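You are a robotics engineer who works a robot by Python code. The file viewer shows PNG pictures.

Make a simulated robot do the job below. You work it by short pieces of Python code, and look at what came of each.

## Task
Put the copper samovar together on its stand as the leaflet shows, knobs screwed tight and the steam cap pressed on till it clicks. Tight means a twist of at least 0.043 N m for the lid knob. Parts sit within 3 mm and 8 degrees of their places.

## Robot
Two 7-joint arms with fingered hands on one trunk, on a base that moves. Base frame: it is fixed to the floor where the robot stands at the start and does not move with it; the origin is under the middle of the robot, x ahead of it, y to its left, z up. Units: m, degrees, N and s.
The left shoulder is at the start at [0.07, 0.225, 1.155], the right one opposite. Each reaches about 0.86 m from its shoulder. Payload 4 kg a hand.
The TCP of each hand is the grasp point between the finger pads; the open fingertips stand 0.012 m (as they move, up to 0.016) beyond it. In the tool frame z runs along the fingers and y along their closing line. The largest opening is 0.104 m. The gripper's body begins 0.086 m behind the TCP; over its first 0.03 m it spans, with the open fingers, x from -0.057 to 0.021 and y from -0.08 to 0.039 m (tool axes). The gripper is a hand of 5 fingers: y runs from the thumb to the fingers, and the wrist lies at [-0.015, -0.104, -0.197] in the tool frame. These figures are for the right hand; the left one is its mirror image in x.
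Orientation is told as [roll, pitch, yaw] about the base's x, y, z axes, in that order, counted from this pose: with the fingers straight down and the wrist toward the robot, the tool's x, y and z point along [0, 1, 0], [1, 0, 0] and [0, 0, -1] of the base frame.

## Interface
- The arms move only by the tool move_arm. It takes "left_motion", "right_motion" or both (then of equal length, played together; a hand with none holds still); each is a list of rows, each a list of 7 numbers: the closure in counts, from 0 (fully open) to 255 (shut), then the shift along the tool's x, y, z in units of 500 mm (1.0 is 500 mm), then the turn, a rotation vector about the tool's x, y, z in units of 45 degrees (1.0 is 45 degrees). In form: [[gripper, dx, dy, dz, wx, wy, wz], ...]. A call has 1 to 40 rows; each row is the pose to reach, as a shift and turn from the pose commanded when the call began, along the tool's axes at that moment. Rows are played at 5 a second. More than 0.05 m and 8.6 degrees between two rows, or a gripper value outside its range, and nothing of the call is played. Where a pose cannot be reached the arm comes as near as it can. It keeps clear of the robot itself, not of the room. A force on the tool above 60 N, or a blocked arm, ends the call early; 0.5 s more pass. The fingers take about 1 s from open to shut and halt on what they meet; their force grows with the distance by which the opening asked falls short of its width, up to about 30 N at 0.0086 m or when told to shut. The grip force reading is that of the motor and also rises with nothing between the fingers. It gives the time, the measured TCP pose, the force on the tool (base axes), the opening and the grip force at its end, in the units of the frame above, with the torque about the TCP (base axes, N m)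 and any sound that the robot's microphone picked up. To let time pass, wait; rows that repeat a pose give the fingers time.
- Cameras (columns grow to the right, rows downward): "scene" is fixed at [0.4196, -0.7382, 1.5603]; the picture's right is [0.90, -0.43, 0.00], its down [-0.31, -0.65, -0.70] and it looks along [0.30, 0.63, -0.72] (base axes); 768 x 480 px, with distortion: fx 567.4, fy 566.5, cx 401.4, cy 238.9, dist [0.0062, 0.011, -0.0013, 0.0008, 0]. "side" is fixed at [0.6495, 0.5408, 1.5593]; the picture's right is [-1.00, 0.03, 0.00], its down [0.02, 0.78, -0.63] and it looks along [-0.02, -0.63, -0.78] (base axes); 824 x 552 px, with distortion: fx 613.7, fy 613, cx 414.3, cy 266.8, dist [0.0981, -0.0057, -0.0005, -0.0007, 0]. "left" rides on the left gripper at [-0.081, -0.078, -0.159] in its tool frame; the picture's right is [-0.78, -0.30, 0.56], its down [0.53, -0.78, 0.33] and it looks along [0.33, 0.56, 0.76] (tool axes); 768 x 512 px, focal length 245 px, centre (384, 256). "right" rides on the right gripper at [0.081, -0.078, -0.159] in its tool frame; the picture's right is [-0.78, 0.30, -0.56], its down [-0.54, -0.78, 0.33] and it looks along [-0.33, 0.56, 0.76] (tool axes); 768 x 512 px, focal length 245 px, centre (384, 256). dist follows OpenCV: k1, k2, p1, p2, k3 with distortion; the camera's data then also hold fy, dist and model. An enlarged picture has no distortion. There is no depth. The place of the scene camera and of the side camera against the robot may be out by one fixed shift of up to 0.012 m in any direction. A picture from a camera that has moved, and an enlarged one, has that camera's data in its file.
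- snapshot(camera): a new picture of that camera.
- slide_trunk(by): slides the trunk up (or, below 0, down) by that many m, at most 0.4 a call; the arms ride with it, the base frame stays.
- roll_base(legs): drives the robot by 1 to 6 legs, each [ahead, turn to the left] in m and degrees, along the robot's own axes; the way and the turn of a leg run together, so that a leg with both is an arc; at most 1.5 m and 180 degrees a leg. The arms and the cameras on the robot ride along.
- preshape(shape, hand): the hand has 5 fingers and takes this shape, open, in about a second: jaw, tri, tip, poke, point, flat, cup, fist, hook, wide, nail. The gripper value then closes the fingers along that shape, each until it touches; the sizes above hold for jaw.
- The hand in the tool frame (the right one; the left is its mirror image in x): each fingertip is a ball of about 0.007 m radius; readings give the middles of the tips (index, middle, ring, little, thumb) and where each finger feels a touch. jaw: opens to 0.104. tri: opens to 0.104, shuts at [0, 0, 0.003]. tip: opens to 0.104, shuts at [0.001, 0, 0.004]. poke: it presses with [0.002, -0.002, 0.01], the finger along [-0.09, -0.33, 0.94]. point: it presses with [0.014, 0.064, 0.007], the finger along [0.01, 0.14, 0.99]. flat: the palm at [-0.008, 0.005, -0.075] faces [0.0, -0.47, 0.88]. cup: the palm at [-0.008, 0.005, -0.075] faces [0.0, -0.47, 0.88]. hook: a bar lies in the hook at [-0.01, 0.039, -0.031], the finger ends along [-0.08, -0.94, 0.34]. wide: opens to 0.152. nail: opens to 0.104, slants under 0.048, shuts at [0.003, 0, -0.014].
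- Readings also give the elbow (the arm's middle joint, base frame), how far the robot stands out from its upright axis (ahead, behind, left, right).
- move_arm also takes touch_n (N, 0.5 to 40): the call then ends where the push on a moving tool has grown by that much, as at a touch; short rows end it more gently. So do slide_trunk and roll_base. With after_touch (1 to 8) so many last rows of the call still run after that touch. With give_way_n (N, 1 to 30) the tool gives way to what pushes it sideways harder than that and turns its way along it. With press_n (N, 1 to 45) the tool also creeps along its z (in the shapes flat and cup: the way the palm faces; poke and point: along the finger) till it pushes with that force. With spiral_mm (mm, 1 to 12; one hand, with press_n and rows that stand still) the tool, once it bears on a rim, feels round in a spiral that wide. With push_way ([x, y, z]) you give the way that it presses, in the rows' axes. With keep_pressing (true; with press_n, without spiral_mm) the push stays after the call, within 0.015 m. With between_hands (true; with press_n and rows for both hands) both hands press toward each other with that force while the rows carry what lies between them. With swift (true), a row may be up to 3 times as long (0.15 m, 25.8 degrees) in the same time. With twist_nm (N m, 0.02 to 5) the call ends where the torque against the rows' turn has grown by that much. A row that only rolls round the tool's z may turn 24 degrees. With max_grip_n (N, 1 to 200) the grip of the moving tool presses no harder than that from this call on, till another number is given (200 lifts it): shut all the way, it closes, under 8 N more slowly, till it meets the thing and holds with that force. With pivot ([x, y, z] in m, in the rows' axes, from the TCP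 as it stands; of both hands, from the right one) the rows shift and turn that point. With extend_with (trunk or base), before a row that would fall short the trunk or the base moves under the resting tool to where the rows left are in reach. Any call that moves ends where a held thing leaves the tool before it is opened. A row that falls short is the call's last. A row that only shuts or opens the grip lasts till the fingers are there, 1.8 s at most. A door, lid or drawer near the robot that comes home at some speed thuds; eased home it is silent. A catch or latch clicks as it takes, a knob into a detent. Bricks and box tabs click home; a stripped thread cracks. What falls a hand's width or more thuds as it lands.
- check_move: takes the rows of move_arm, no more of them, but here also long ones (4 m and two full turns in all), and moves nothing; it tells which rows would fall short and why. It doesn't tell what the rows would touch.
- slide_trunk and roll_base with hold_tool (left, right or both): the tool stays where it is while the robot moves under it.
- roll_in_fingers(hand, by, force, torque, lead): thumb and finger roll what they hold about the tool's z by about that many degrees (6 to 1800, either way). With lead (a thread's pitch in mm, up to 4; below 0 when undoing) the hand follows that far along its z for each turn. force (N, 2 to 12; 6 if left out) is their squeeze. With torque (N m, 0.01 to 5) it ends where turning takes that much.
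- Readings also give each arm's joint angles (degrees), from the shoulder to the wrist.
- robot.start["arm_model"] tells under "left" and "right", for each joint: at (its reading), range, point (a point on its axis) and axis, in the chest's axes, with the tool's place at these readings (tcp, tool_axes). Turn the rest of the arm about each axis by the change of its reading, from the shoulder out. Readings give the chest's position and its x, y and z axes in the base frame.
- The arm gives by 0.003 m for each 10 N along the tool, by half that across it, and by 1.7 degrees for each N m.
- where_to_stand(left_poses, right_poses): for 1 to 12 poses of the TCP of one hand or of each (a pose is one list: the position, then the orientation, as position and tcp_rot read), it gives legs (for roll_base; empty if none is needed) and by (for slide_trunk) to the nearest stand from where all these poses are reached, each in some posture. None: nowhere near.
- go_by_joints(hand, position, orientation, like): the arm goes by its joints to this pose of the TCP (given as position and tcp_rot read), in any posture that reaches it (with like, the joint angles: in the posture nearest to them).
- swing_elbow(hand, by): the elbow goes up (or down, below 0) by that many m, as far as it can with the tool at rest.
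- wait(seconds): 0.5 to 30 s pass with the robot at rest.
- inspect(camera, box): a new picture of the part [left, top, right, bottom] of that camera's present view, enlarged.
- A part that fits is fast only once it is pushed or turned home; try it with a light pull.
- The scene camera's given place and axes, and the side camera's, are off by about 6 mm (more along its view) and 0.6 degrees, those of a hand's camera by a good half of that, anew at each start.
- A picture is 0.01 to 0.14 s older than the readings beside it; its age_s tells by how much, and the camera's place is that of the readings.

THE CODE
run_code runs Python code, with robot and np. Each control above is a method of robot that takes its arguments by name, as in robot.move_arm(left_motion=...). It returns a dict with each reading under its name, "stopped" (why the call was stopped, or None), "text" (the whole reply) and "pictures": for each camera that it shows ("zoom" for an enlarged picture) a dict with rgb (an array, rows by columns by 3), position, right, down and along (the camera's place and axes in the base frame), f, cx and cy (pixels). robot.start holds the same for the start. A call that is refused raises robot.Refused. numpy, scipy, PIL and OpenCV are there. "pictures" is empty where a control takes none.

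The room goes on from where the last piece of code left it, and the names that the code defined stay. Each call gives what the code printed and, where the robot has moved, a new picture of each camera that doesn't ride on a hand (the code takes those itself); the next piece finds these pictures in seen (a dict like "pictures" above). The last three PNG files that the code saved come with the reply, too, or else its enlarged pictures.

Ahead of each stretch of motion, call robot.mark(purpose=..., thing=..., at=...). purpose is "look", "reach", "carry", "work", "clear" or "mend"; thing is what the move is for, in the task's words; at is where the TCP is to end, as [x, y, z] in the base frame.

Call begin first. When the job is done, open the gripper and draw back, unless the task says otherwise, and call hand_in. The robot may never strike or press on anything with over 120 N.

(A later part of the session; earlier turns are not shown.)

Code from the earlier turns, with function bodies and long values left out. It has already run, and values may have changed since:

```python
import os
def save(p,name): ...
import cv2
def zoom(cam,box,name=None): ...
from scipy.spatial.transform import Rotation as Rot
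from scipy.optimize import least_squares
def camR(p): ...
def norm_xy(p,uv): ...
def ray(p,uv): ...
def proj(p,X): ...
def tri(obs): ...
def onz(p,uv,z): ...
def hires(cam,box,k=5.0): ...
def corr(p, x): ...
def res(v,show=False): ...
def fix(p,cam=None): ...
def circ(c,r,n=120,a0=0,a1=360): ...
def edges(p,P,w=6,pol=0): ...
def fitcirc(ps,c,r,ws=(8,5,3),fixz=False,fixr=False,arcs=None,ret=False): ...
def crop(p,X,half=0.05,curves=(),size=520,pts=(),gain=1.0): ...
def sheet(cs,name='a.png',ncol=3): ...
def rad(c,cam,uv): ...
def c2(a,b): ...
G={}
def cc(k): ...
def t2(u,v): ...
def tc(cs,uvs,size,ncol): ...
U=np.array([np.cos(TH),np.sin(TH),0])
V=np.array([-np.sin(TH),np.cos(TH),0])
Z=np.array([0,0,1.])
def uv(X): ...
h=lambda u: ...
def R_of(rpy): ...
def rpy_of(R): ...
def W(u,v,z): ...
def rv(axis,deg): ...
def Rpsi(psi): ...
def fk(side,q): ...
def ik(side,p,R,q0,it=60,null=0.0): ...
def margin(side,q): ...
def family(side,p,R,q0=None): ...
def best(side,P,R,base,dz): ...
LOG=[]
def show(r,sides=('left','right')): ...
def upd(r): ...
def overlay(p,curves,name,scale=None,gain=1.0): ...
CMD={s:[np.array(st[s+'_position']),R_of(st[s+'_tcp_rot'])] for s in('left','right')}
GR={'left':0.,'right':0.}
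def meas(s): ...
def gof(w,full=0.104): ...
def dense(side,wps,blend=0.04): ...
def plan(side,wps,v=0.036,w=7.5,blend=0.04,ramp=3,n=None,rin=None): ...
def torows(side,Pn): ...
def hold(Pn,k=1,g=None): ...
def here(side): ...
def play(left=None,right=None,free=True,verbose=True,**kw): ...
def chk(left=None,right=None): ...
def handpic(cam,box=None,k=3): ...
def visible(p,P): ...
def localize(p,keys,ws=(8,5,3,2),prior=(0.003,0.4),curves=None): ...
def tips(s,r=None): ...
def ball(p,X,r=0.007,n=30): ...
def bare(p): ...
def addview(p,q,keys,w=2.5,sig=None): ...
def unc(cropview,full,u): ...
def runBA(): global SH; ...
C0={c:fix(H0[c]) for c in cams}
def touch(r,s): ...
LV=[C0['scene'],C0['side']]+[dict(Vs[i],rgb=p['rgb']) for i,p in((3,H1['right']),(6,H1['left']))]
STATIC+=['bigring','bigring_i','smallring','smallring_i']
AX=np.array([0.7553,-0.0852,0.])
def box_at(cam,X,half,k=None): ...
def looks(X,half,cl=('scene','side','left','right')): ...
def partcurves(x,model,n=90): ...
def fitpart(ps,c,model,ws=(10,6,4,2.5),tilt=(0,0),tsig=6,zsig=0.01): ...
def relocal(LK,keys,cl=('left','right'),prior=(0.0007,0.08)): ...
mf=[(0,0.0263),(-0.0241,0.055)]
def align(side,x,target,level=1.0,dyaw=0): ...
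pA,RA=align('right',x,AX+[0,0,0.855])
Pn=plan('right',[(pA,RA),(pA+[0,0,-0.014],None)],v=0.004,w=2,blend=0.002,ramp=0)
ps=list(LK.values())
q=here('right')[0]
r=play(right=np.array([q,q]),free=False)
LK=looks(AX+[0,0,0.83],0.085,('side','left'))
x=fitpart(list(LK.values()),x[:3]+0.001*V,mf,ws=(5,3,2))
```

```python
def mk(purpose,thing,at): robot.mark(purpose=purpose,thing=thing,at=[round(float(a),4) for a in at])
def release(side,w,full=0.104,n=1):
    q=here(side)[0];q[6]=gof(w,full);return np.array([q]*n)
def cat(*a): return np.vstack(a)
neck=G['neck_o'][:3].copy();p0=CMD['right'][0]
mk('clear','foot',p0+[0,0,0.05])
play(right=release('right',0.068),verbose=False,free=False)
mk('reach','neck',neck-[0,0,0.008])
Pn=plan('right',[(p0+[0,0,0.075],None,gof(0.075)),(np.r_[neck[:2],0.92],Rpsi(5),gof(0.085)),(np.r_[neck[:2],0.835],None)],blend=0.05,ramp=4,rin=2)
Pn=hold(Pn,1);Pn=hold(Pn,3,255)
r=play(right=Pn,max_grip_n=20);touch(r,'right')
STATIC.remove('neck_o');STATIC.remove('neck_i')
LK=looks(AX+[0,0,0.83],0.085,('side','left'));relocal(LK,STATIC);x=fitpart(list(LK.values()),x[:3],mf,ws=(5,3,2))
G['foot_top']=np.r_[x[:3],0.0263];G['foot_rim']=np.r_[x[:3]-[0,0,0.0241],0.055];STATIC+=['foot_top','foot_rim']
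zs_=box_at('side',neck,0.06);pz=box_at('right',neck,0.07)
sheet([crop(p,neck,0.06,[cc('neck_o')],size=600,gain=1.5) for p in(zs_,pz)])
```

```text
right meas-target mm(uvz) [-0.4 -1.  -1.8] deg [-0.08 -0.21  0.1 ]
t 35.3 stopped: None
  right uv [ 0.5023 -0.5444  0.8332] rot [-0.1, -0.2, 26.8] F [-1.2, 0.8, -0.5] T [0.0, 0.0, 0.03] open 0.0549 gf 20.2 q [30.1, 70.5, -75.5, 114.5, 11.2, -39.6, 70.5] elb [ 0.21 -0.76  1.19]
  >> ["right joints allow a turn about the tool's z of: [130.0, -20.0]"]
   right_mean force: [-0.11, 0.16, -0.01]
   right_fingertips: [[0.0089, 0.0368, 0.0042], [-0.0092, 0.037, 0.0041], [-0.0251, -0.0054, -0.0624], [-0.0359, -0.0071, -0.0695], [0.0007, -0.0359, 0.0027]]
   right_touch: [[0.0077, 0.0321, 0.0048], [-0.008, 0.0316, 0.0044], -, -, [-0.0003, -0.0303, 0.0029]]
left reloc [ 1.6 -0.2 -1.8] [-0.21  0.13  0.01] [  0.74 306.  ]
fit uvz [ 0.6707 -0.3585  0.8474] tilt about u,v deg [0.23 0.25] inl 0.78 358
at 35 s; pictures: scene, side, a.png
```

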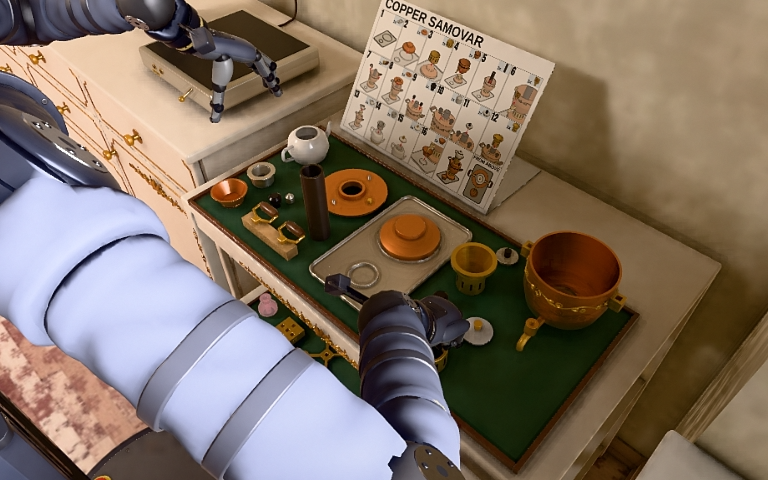

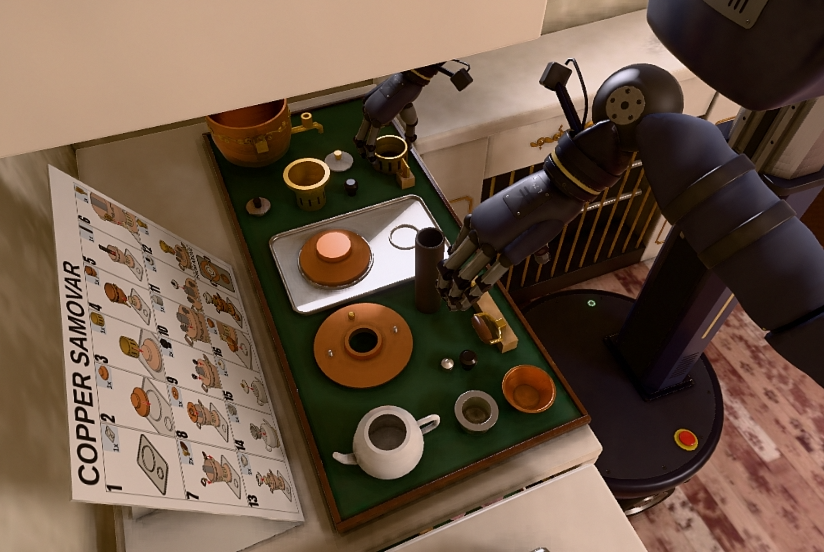

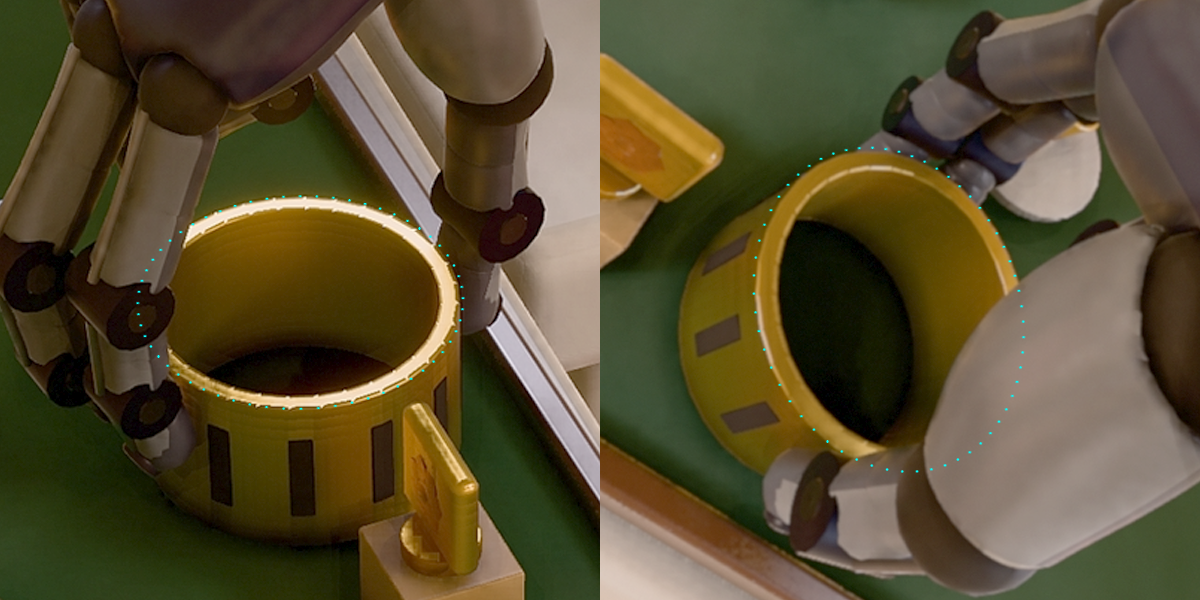

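```python
AX=np.r_[G['foot_top'][:2],0]
mk('carry','neck',AX+[0,0,0.862])
p0=CMD['right'][0]
Pn=plan('right',[(p0+[0,0,0.095],None),(AX+[0,0,0.935],Rpsi(15)),(AX+[0,0,0.879],None)],blend=0.05,v=0.034,ramp=4)
r=play(right=Pn);tp=meas('right')[0]
LK=looks(AX+[0,0,0.86],0.085,('side','left','right'));relocal(LK,STATIC)
mn=[(0,0.0325),(0,0.0283)]
ps=list(LK.values());x=fitpart(ps,tp+[0,0,0.011],mn,ws=(8,6,4,2.5))
sheet([crop(p,AX+[0,0,0.865],0.07,[cc('foot_rim')]+partcurves(x,mn+[(-0.035,0.0325)]),size=600,gain=1.4) for p in ps],'a.png',3);print(uv(AX))
```

```text
right meas-target mm(uvz) [-1.6 -1.4 -0.7] deg [-0.15  0.17  0.2 ]
t 38.6 stopped: None
  right uv [ 0.6691 -0.3599  0.8783] rot [-0.1, 0.2, 36.9] F [-0.5, 0.2, -1.5] T [0.0, 0.01, 0.03] open 0.0548 gf 20.1 q [51.0, 34.7, -75.4, 91.8, 31.7, -54.5, 47.2] elb [ 0.37 -0.63  1.13]
  >> ["right joints allow a turn about the tool's z of: [150.0, -120.0]"]
left reloc [ 0.5  1.  -1.6] [ 0.01  0.13 -0.03] [  0.72 388.  ]
right reloc [-0.5  0.5  0.1] [ 0.26  0.26 -0.13] [  0.7 501. ]
fit uvz [ 0.6687 -0.3567  0.8923] tilt about u,v deg [2.28 1.73] inl 0.57 439
[ 0.6707 -0.3585  0.    ]
at 39 s; pictures: scene, side, a.png
```

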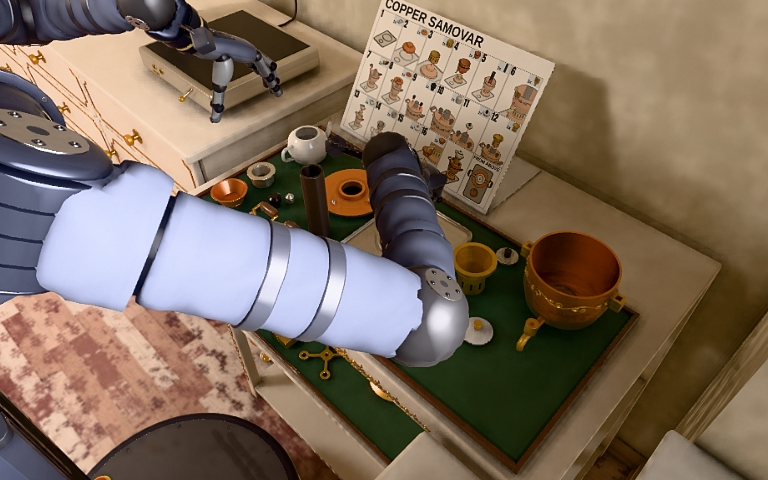

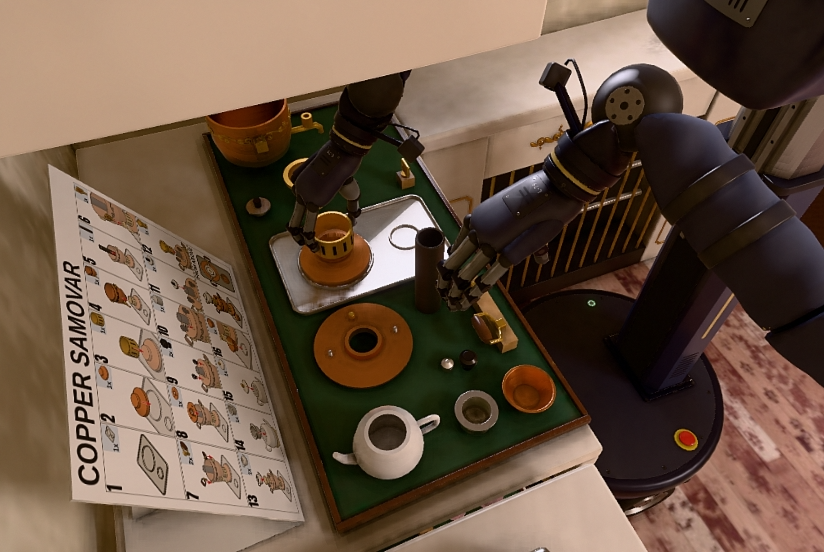

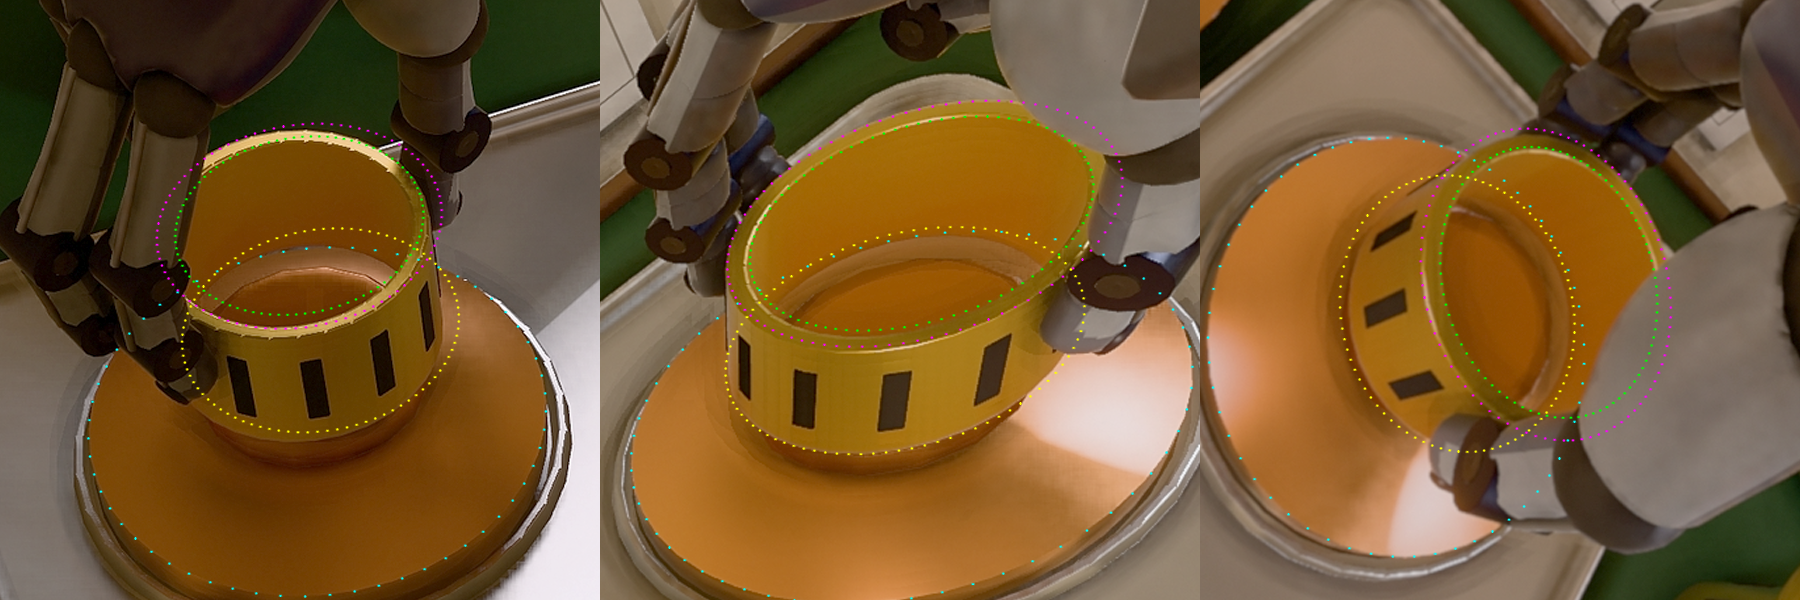

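```python
def gradimg(p,sig=1.2):
    im=np.asarray(p['rgb']).astype(np.float32);im=255*(im/255)**0.7;im=cv2.GaussianBlur(im,(0,0),sig)
    gx=cv2.Sobel(im,cv2.CV_32F,1,0)/8;gy=cv2.Sobel(im,cv2.CV_32F,0,1)/8
    return (gx*gx).sum(2),(gx*gy).sum(2),(gy*gy).sum(2)
def seek(ps,c,curvefn,rng=0.005,step=0.0006,zr=None,top=1):
    zr=rng if zr is None else zr
    g=np.arange(-rng,rng+1e-9,step);gz=np.arange(-zr,zr+1e-9,step)
    D=np.array(np.meshgrid(g,g,gz)).reshape(3,-1).T;tot=np.zeros(len(D))
    Ps=curvefn(np.array(c))
    for p in ps:
        A,B,Cc=gradimg(p);Hh,Ww=A.shape
        for P in Ps:
            P=P[::2];u=proj(p,P);t=np.gradient(u,axis=0);t/=np.linalg.norm(t,axis=1)[:,None]+1e-9;n=np.c_[t[:,1],-t[:,0]]
            J=np.stack([(proj(p,P+e*1e-3)-u)/1e-3 for e in np.eye(3)],-1)
            uu=u[None]+np.einsum('pij,dj->dpi',J,D)
            xi=np.clip(np.rint(uu[...,0]).astype(int),0,Ww-1);yi=np.clip(np.rint(uu[...,1]).astype(int),0,Hh-1)
            s=np.sqrt(np.maximum(A[yi,xi]*n[:,0]**2+2*B[yi,xi]*n[:,0]*n[:,1]+Cc[yi,xi]*n[:,1]**2,0))
            tot+=np.tanh(s/5).sum(1)
    i=tot.argmax();return np.array(c)+D[i]
def findpart(ps,c,model,rng=0.005,zr=None,tilt=(0,0),**kw):
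    c2_=seek(ps,c,lambda c:partcurves(np.r_[c,tilt],model),rng,zr=zr)
    return fitpart(ps,c2_,model,ws=kw.pop('ws',(5,3,2.5)),tilt=tilt,**kw)
x=findpart(ps,tp+[0,0,0.011],mn)
sheet([crop(p,AX+[0,0,0.865],0.07,[cc('foot_rim')]+partcurves(x,mn+[(-0.035,0.0325)]),size=600,gain=1.4) for p in ps],'a.png',3);print(uv(AX))
```

```text
fit uvz [ 0.6712 -0.3583  0.8884] tilt about u,v deg [0.07 0.8 ] inl 0.7 458
[ 0.6707 -0.3585  0.    ]
at 39 s; pictures: a.png
```

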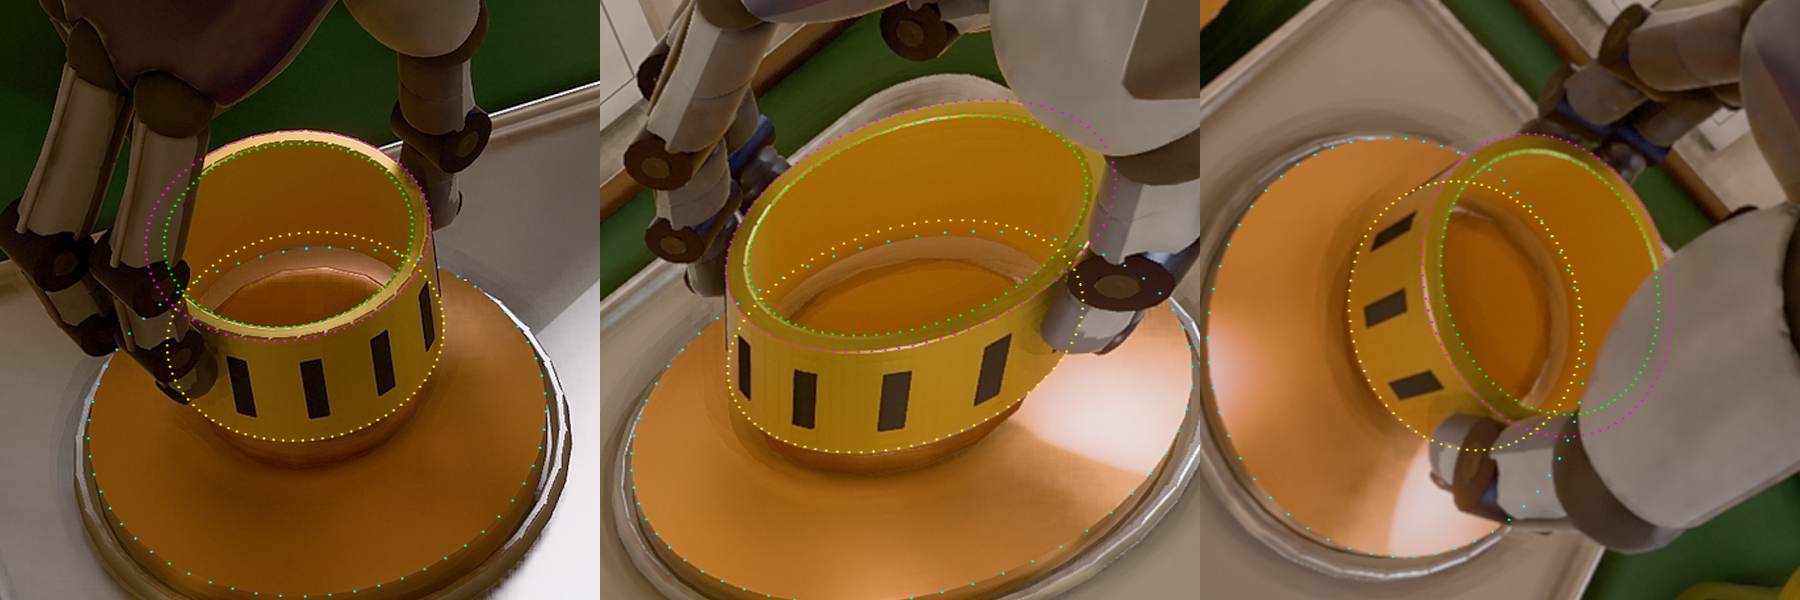

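```python
pA,RA=align('right',x,AX+[0,0,0.884],level=0.6)
Pn=plan('right',[(pA,RA),(pA+[0,0,-0.016],None)],v=0.004,w=2,blend=0.002,ramp=0)
r=play(right=Pn,touch_n=5);tp=meas('right')[0]
LK=looks(AX+[0,0,0.86],0.085,('side','left'));relocal(LK,STATIC)
ps=list(LK.values());x=findpart(ps,tp+[0,0,0.011],mn)
sheet([crop(p,AX+[0,0,0.855],0.07,[cc('foot_rim')]+partcurves(x,mn+[(-0.035,0.0325)]),size=600,gain=1.4) for p in ps],'a.png',3);print(uv(AX))
```

```text
right meas-target mm(uvz) [0.3 1.6 7.3] deg [-0.14 -0.26  0.13]
t 40.5 stopped: stopped in row 6 (right hand): the force on the tool changed by as much as was asked; the commanded pose now lies on the row's line, as far along as the tool got
  right uv [ 0.67   -0.3577  0.8656] rot [-0.4, -0.6, 36.9] F [0.5, -0.4, -0.1] T [0.03, -0.05, -0.02] open 0.0545 gf 19.8 q [49.2, 34.1, -75.3, 90.4, 29.1, -52.6, 47.8] elb [ 0.37 -0.63  1.12]
  >> ["right joints allow a turn about the tool's z of: [140.0, -120.0]", "stopped in row 6 (right hand): the force on the tool changed by as much as was asked; the commanded pose now lies on the row's line, as far along as the tool got"]
left reloc [-5.3  3.3 -7. ] [ 0.59  0.02 -0.91] [  0.74 383.  ]
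fit uvz [ 0.67   -0.3581  0.8737] tilt about u,v deg [-0.35 -0.19] inl 0.67 322
[ 0.6707 -0.3585  0.    ]
at 41 s; pictures: scene, side, a.png
```

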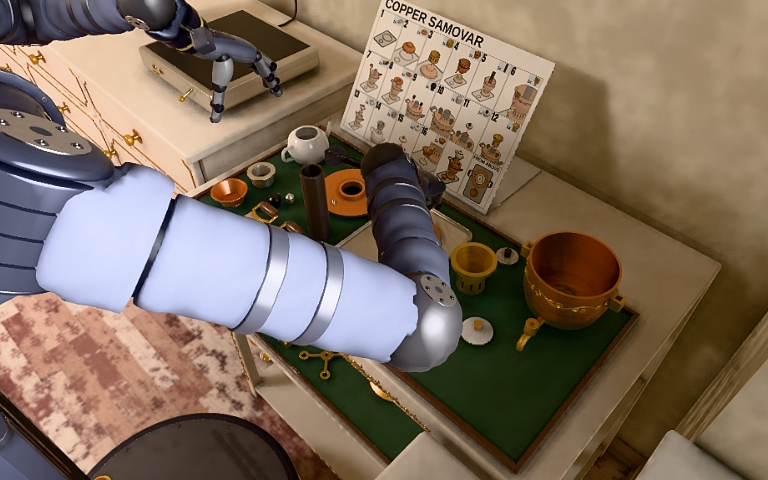

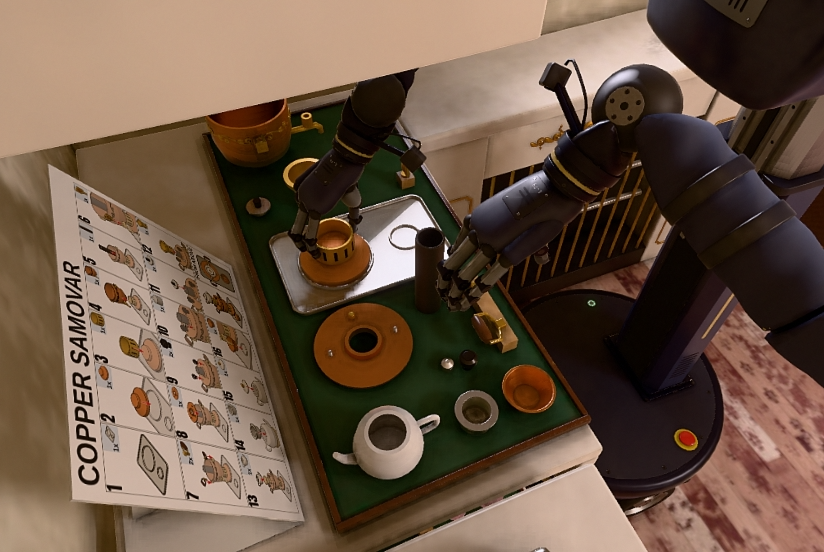

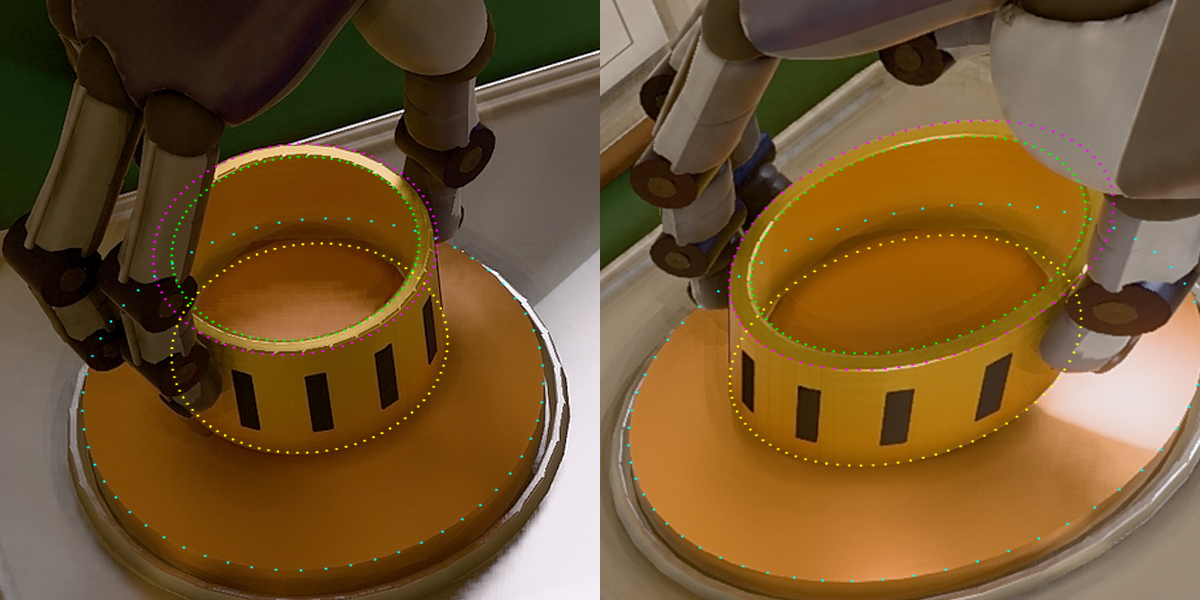

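```python
def localize(p,keys,ws=(8,5,3,2),prior=(0.003,0.4),curves=None):
    Ps=[circ(G[k][:3],G[k][3],100) for k in keys]+(curves or []);Ps=[P for P in Ps if visible(p,P)]
    x=np.zeros(6)
    if not Ps: return p,x,(0,0)
    for w in ws:
        q=corr(p,x);E=[edges(q,P,w) for P in Ps]
        def f(x):
            q=corr(p,x)
            return np.r_[np.concatenate([(((proj(q,P)-e)*n).sum(1))[ok] for P,(e,n,ok) in zip(Ps,E)]),np.tile(np.r_[x[:3]/prior[0],x[3:]/np.radians(prior[1])]*0.2,100)]
        x=least_squares(f,x,loss='cauchy',f_scale=0.7,x_scale=0.001).x
    q=corr(p,x);rr=f(x)[:-600]
    return q,x,((np.abs(rr)<1).mean(),len(rr))
body=G['body_o'][:3].copy();p0=CMD['right'][0]
mk('clear','neck',p0+[0,0,0.05])
play(right=release('right',0.08),verbose=False,free=False)
mk('reach','body',body-[0,0,0.02])
hb=body+0.008*V
Pn=plan('right',[(p0+[0,0,0.115],None,gof(0.09)),(hb+[0,0,0.055],Rpsi(0),0),(hb+[0,0,0.025],None)],blend=0.06,ramp=3,rin=2)
r=play(right=Pn)
r=upd(robot.preshape(shape='wide',hand='right'));touch(r,'right');print(r['right_opening']);GR['right']=0.
STATIC.remove('foot_top')
LK=looks(AX+[0,0,0.86],0.085,('scene','side','left'));relocal(LK,STATIC)
ps=list(LK.values());x=findpart(ps,AX+[0,0,0.8737],mn,rng=0.003);NECK=x.copy()
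LB=looks(body-[0,0,0.03],0.12,('scene','side','right'));T=tips('right')
sheet([crop(p,body-[0,0,0.02],0.12,[cc('body_o')]+[circ(body-[0,0,d],0.072,60) for d in(0.02,0.04,0.06)]+[np.vstack([ball(p,t) for t in T])],size=660,gain=1.4) for p in LB.values()],'a.png',3)
```

```text
right meas-target mm(uvz) [-2.  -1.7 -1.6] deg [-0.1  0.3 -0.1]
t 45.4 stopped: None
  right uv [ 0.7177 -0.6392  0.9511] rot [-0.1, 0.3, 21.6] F [0.7, 0.1, -0.4] T [-0.01, -0.01, 0.02] open 0.0979 gf 0.2 q [56.2, 55.9, -65.5, 77.7, 59.7, -47.1, 22.2] elb [ 0.31 -0.72  1.2 ]
  >> ["right joints allow a turn about the tool's z of: [120.0, -70.0]"]
   right_fingertips: [[0.0052, 0.0828, -0.0142], [-0.0108, 0.0811, -0.0112], [-0.0282, 0.0775, -0.0127], [-0.0481, 0.0682, -0.0285], [-0.0009, -0.0825, -0.0128]]
0.1491
left reloc [ 0.1  0.  -0.8] [-0.05 -0.01  0.04] [  0.77 325.  ]
fit uvz [ 0.6704 -0.3588  0.8733] tilt about u,v deg [-0.11 -0.03] inl 0.79 540
at 47 s; pictures: scene, side, a.png
```

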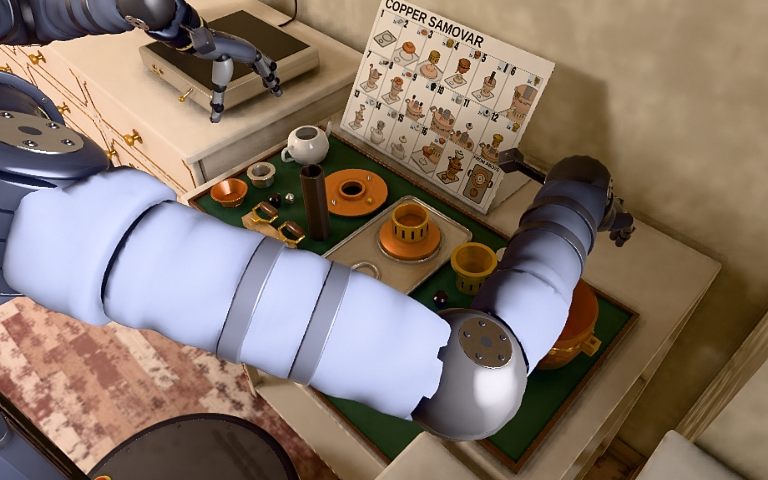

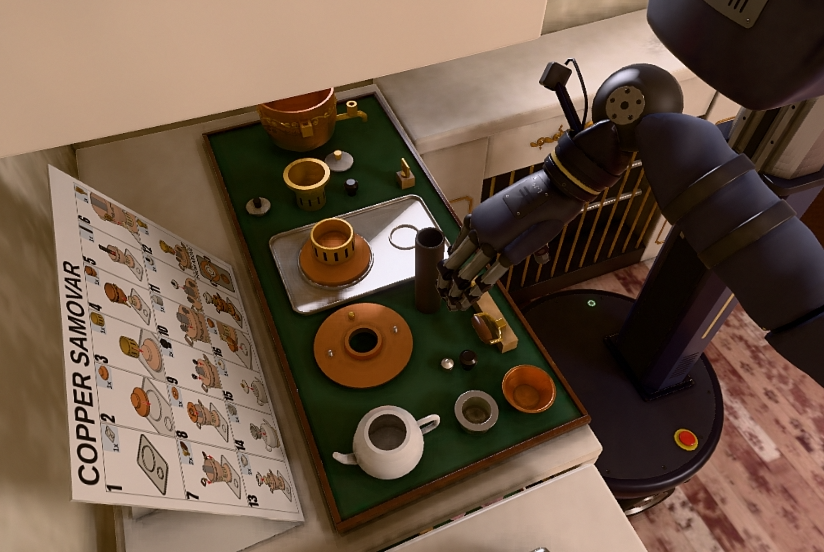

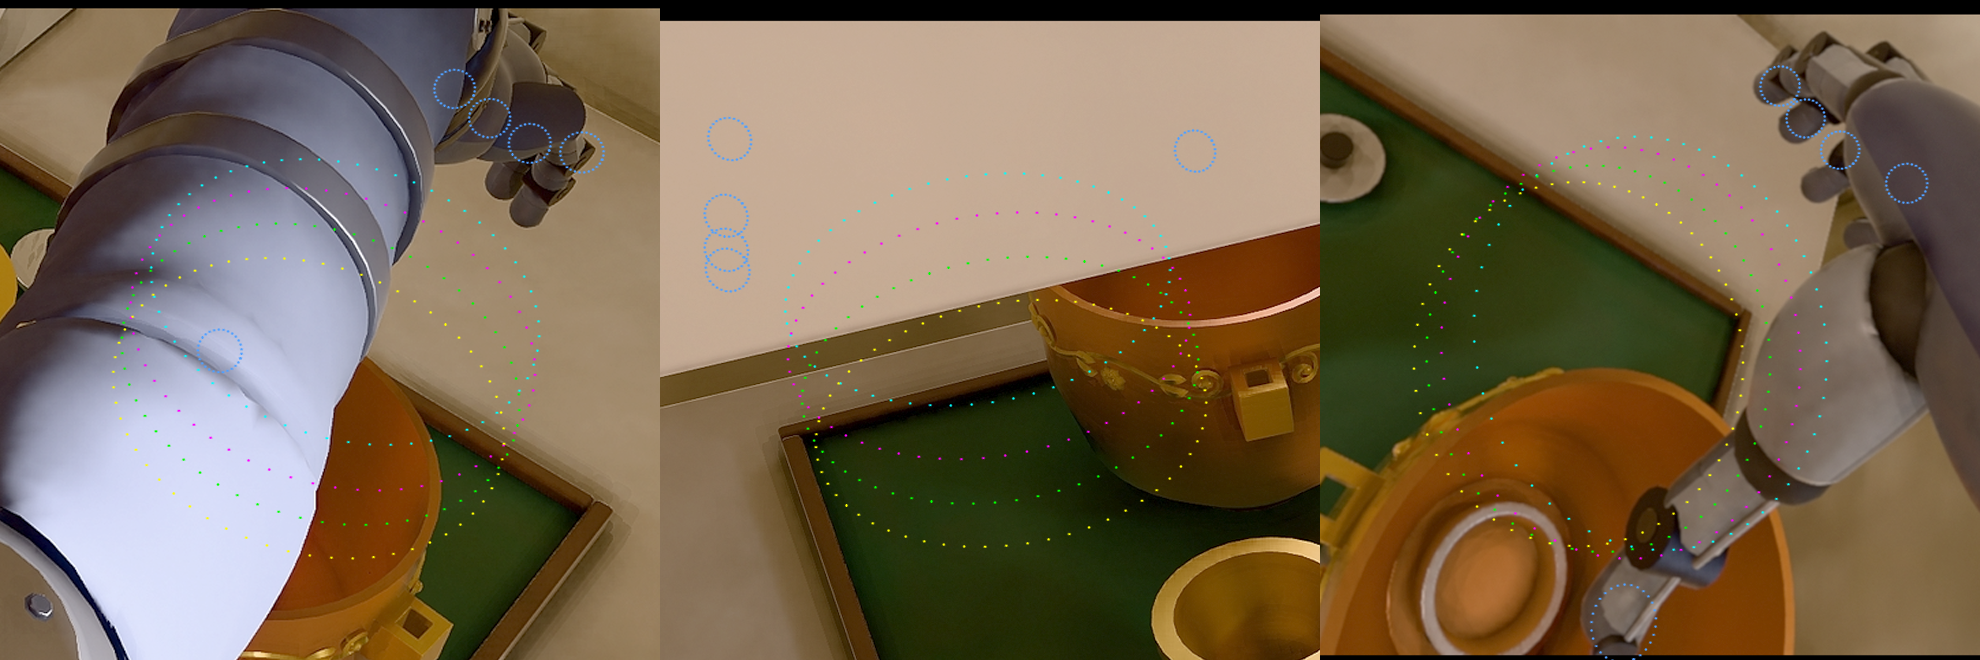

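```python
for l in LOG[-2:]: print('\n'.join(x for x in l['text'].split('\n') if not x.startswith('left')));print('--')
pr=fix(handpic('right',[150,100,600,512],2));save(pr,'a.png')
zoom('scene',[430,130,690,400],'b.png');zoom('side',[200,70,420,220],'c.png')
print(os.listdir('.')[:50])
```

```text
t: 45.4
right_position: [0.9032, -0.3285, 0.9511]
right_tcp_rot: [-0.1, 0.3, 21.6]
right_force: [0.7, 0.1, -0.4]
right_torque: [-0.01, -0.01, 0.02]
right_opening: 0.0979
right_gripper_force: 0.2
right_shape: tri
right_fingertips: [[0.0092, 0.0577, 0.0023], [-0.0079, 0.0588, 0.0039], [-0.0251, -0.0069, -0.0548], [-0.0364, -0.009, -0.0621], [0.0, -0.0597, 0.0009]]
right_joint angles: [56.2, 55.9, -65.5, 77.7, 59.7, -47.1, 22.2]
right_elbow: [0.5555, -0.5504, 1.1954]
right joints allow a turn about the tool's z of: [120.0, -70.0]
trunk travel left (down, up): [-0.797, 0.143]
robot x, y, heading: [0.1726, -0.1672, 18.6]
stands out: [0.716, 0.27, 0.527, 0.56]
chest position: [0.174, -0.1669, 1.3013]
chest axes: [[0.9468, 0.3217, 0.0], [-0.3217, 0.9468, 0.0001], [0.0001, 0.0, 1.0]]
--
t: 46.6
right_position: [0.9036, -0.3281, 0.9511]
right_tcp_rot: [-0.1, 0.3, 21.6]
right_force: [0.1, -0.1, -0.4]
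right_torque: [0.0, -0.02, -0.01]
right_opening: 0.1491
right_gripper_force: 0.1
right_shape: wide
right_fingertips: [[0.0052, 0.0828, -0.0142], [-0.0108, 0.0811, -0.0112], [-0.0282, 0.0775, -0.0127], [-0.0481, 0.0682, -0.0285], [-0.0009, -0.0825, -0.0128]]
right_joint angles: [56.2, 55.8, -65.5, 77.6, 59.8, -47.0, 22.1]
right_elbow: [0.5606, -0.5535, 1.1976]
trunk travel left (down, up): [-0.797, 0.143]
robot x, y, heading: [0.1726, -0.1672, 18.6]
stands out: [0.736, 0.27, 0.527, 0.56]
chest position: [0.1741, -0.1669, 1.3013]
chest axes: [[0.9468, 0.3218, -0.0002], [-0.3218, 0.9468, 0.0001], [0.0002, 0.0, 1.0]]
--
['l1.png', 'now.json', '.link', 'H0.pkl', 'leaf.png', 'l2.png', '.new', 'a.png', 'l3.png', '.mark', 'c.png', '.shown', 'l0.png', 'printed.txt', 'l4.png', 'left.png', 'pics', 'l5.png', 'b.png', 'right.png']
at 47 s; pictures: a.png, b.png, c.png
```

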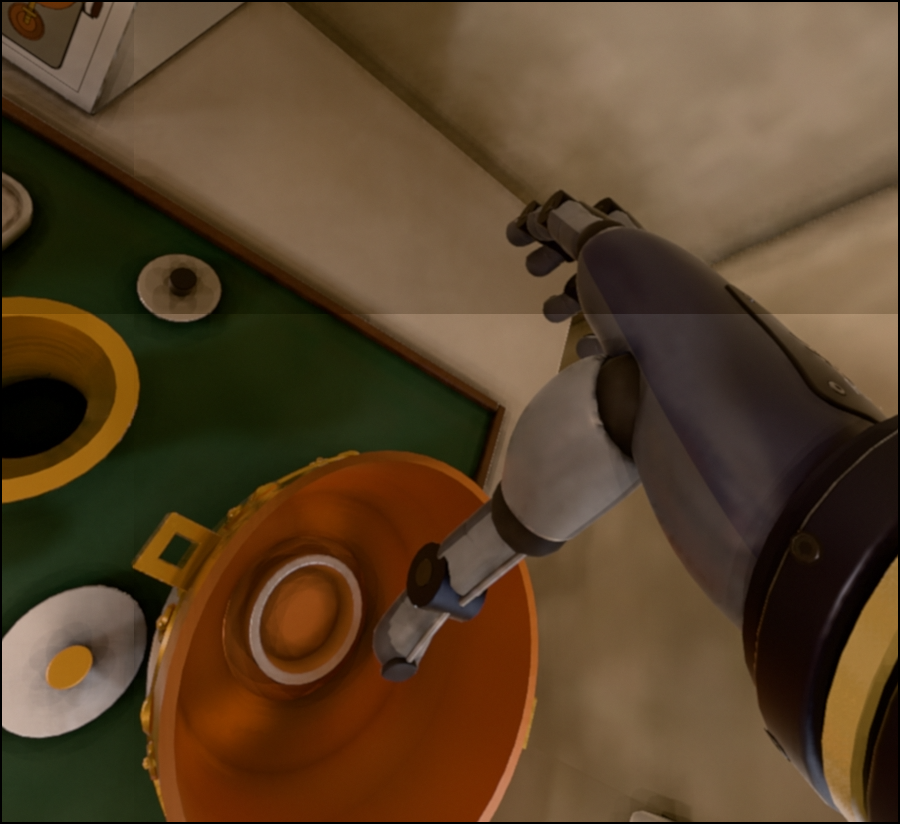

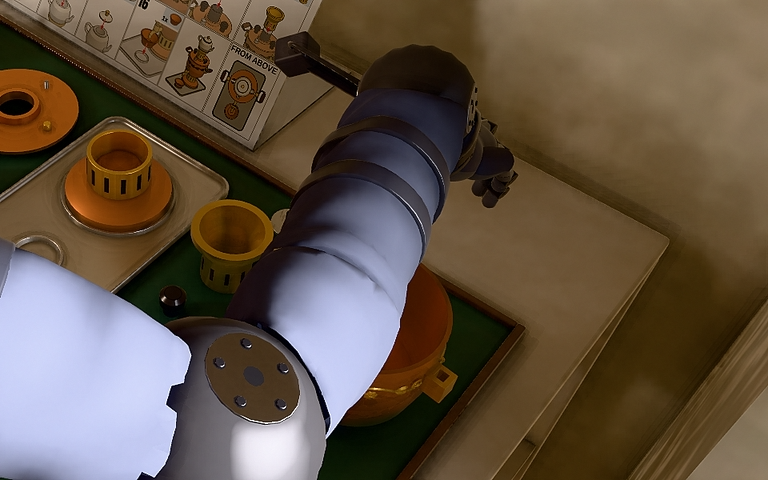

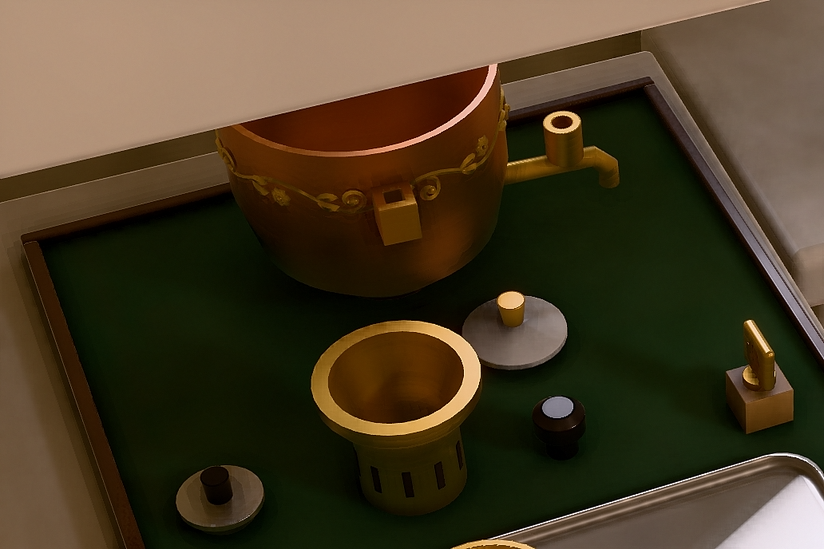

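```python
r=upd(robot.wait(seconds=0.5));touch(r,'right');show(r,['right'])
LB=looks([0.84,-0.36,0.9],0.125,('scene','side','right'))
ps=list(LB.values())
mb=[(0,0.0679),(0,0.0642)]
c0=W(0.645,-0.645,0.9277)
c1=seek(ps,c0,lambda c:partcurves(np.r_[c,0,0],mb),0.02,step=0.0008,zr=0.0008)
x=fitpart(ps,c1,mb,ws=(5,3,2.5));T=tips('right')
cs=[crop(p,x[:3]-[0,0,0.02],0.125,partcurves(x,mb)+[circ(x[:3]-[0,0,d],0.072,60) for d in(0.02,0.04)]+[np.vstack([ball(p,t) for t in T])],size=660,gain=1.4) for p in ps]
sheet(cs,'a.png',3)
```

```text
right_mean force: [-0.55, 0.09, -0.18]
   right_fingertips: [[0.0062, 0.0834, -0.0147], [-0.0113, 0.0824, -0.0133], [-0.0272, 0.0839, -0.0176], [-0.0461, 0.0774, -0.038], [0.0016, -0.0836, -0.0154]]
t 47.1 stopped: None
  right uv [ 0.7183 -0.6389  0.9512] rot [-0.1, 0.3, 21.6] F [0.1, 0.2, 0.3] T [-0.01, 0.02, 0.0] open 0.1516 gf 0.1 q [56.2, 55.8, -65.5, 77.7, 59.7, -47.0, 22.2] elb [ 0.32 -0.72  1.2 ]
fit uvz [ 0.6322 -0.655   0.9276] tilt about u,v deg [0.58 0.51] inl 0.76 330
at 47 s; pictures: scene, side, a.png
```

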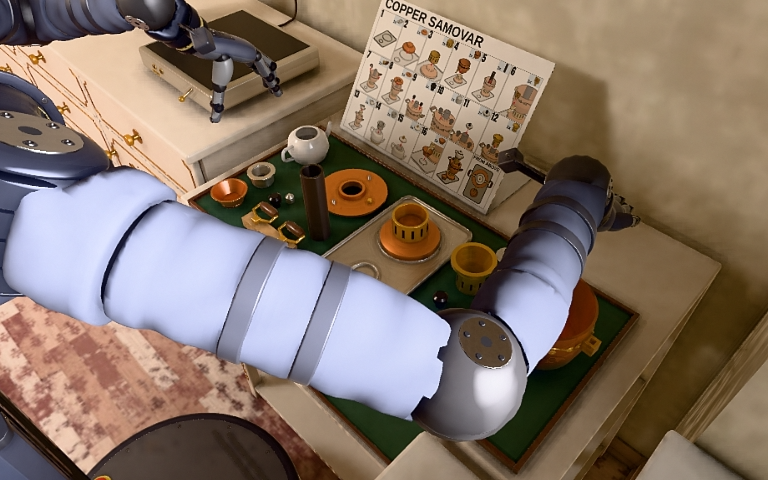

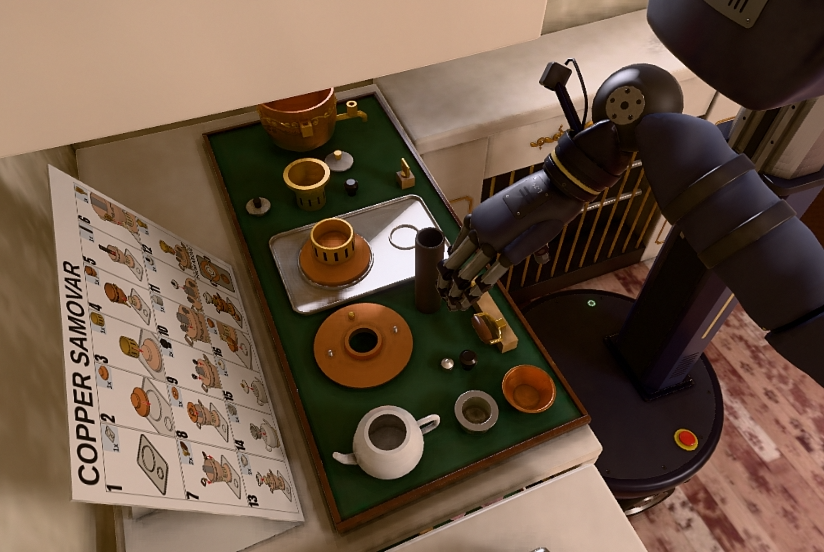

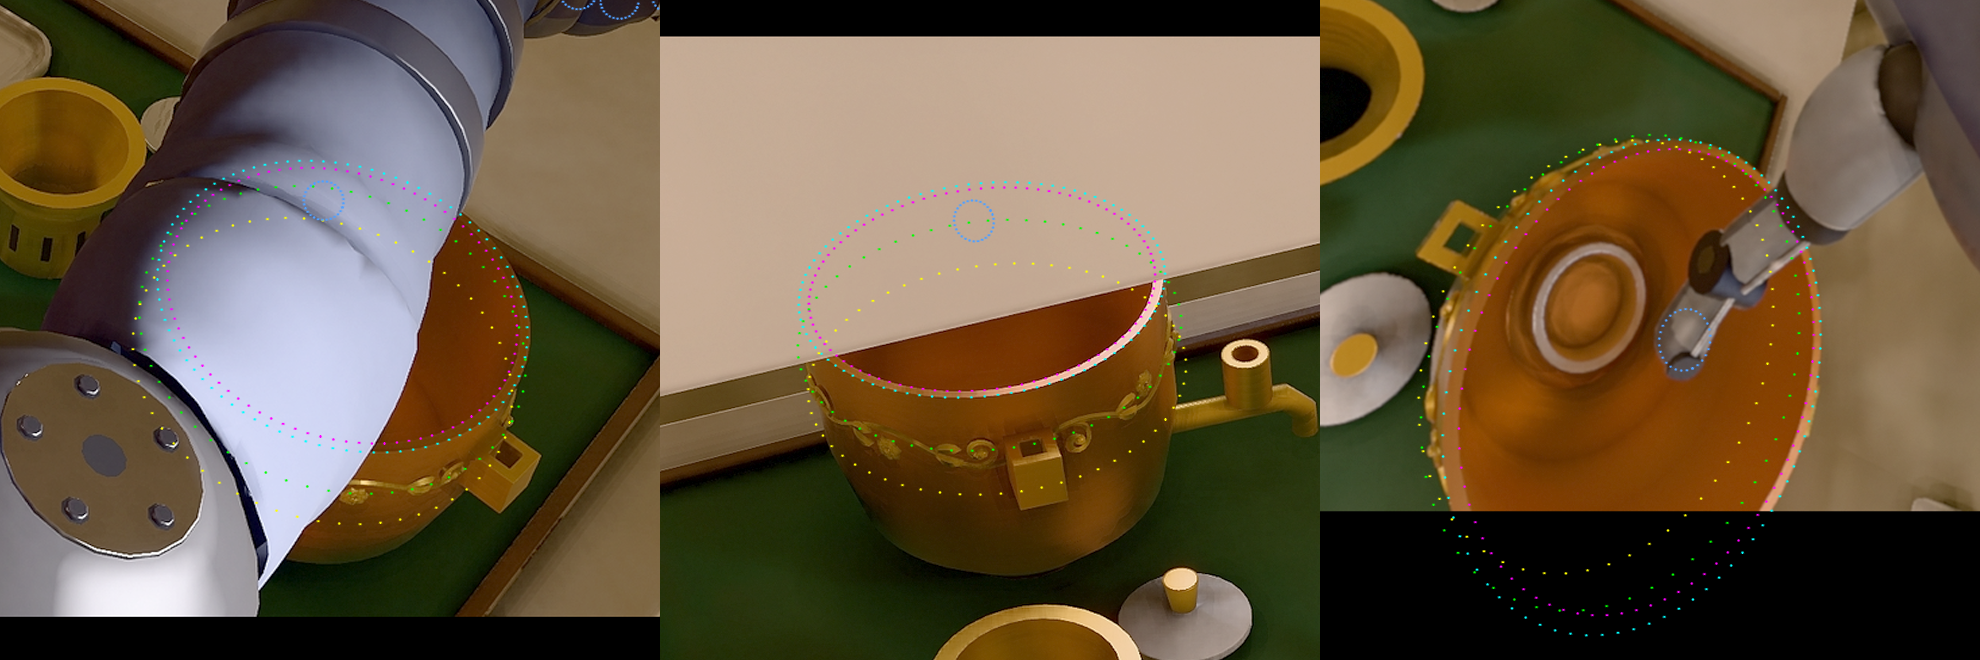

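```python
BODY=x.copy();bc=BODY[:3]
def ang(d): return np.degrees(np.arctan2(d@V,d@U))
tap=onz(cs[1],(1245-660,352),0.8742);sL,e=tri([(cs[1],(1033-660,446)),(cs[2],(1462-1320,240))]);sR=onz(cs[0],(509,455),0.9107)
for n,P in(('tap',tap),('sL',sL),('sR',sR)): print(n,uv(P),np.linalg.norm((P-bc)[:2]).round(4),ang(P-bc).round(1))
print(e,ang(sL-sR))
for k in('body_o','body_i'):G[k][:3]=bc
G['neck_o']=np.r_[NECK[:3],0.0325];G['neck_i']=np.r_[NECK[:3],0.0283];STATIC+=['neck_o','neck_i']
ov=fix(hires('side',[190,80,600,500],1.35));overlay(ov,[circ(G[k][:3],G[k][3],30) for k in STATIC],'a.png',1.5,gain=1.4)
```

```text
tap [ 0.5349 -0.6484  0.8742] 0.0975 176.2
sL [ 0.638  -0.5782  0.9103] 0.077 85.7
sR [ 0.6264 -0.7335  0.9107] 0.0788 -94.3
[0.0004 0.0004] 85.71710044849124
at 47 s; pictures: a.png
```

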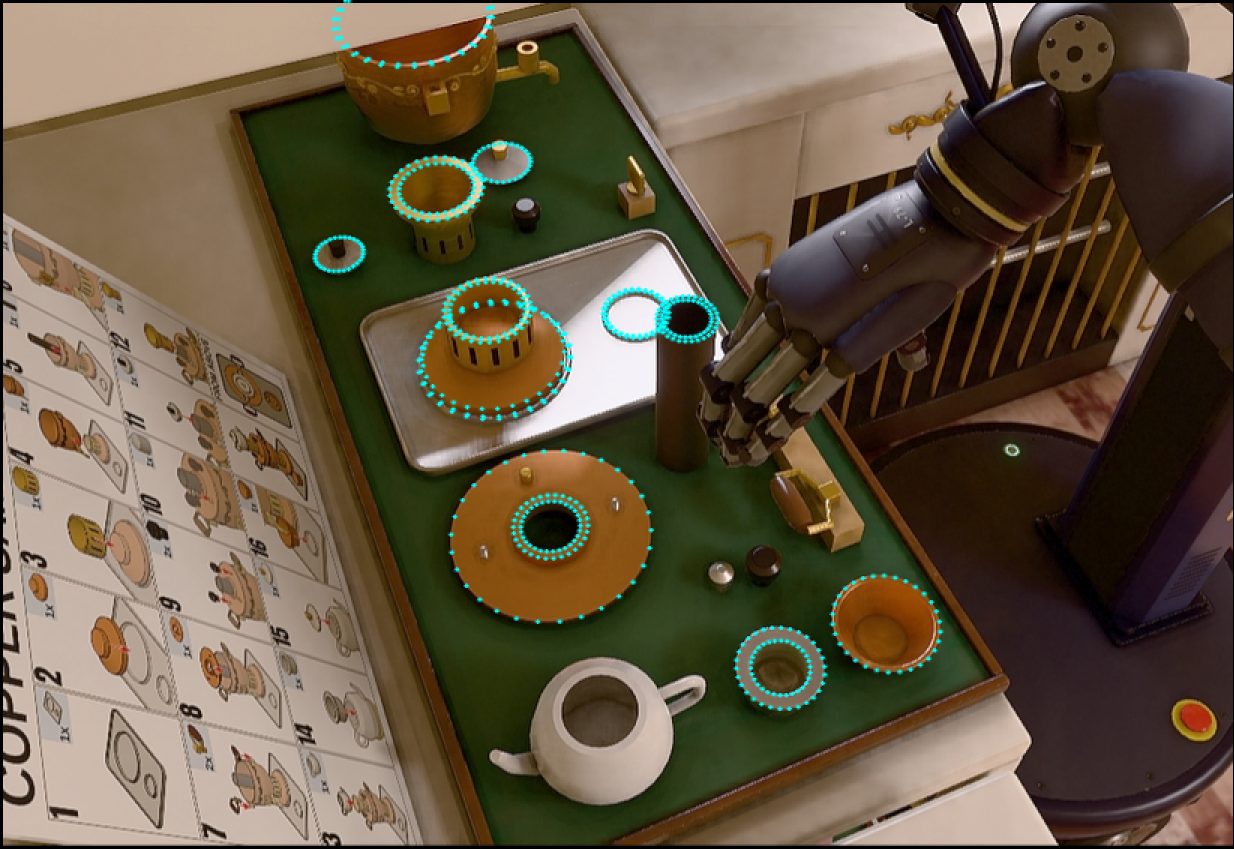

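```python
Rb=Rpsi(-4);hb=bc+0.007*Rb[:,0]
mk('reach','body',np.r_[hb[:2],0.9])
CMD['right']=list(meas('right'))
Pn=plan('right',[(np.r_[hb[:2],0.95],Rb),(np.r_[hb[:2],0.932],None)],blend=0.012,v=0.025,ramp=2)
r=play(right=Pn)
pz=box_at('right',bc,0.12);T=tips('right');pp=box_at('side',bc,0.12)
x=findpart([pz,pp],bc,mb,rng=0.003,tsig=0.5)
sheet([crop(p,bc,0.11,partcurves(x,mb)+[np.vstack([ball(p,t) for t in T])],size=800,gain=1.5) for p in(pz,pp)]);print(uv(T[0]-bc),uv(T[4]-bc))
```

```text
right meas-target mm(uvz) [ 1.4  0.7 -1.8] deg [ 0.18 -0.31  0.3 ]
t 48.7 stopped: None
  right uv [ 0.6341 -0.6472  0.9302] rot [0.2, -0.3, 18.0] F [-0.3, -0.2, -0.2] T [-0.02, -0.01, 0.0] open 0.1516 gf 0.1 q [47.2, 69.2, -67.0, 96.1, 49.9, -42.4, 40.1] elb [ 0.25 -0.75  1.22]
  >> ["right joints allow a turn about the tool's z of: [170.0, -130.0]"]
fit uvz [ 0.632  -0.6548  0.9275] tilt about u,v deg [0.78 0.49] inl 0.83 234
[0.0854 0.0085 0.0177] [-0.0815  0.0147  0.0175]
at 49 s; pictures: scene, side, a.png
```

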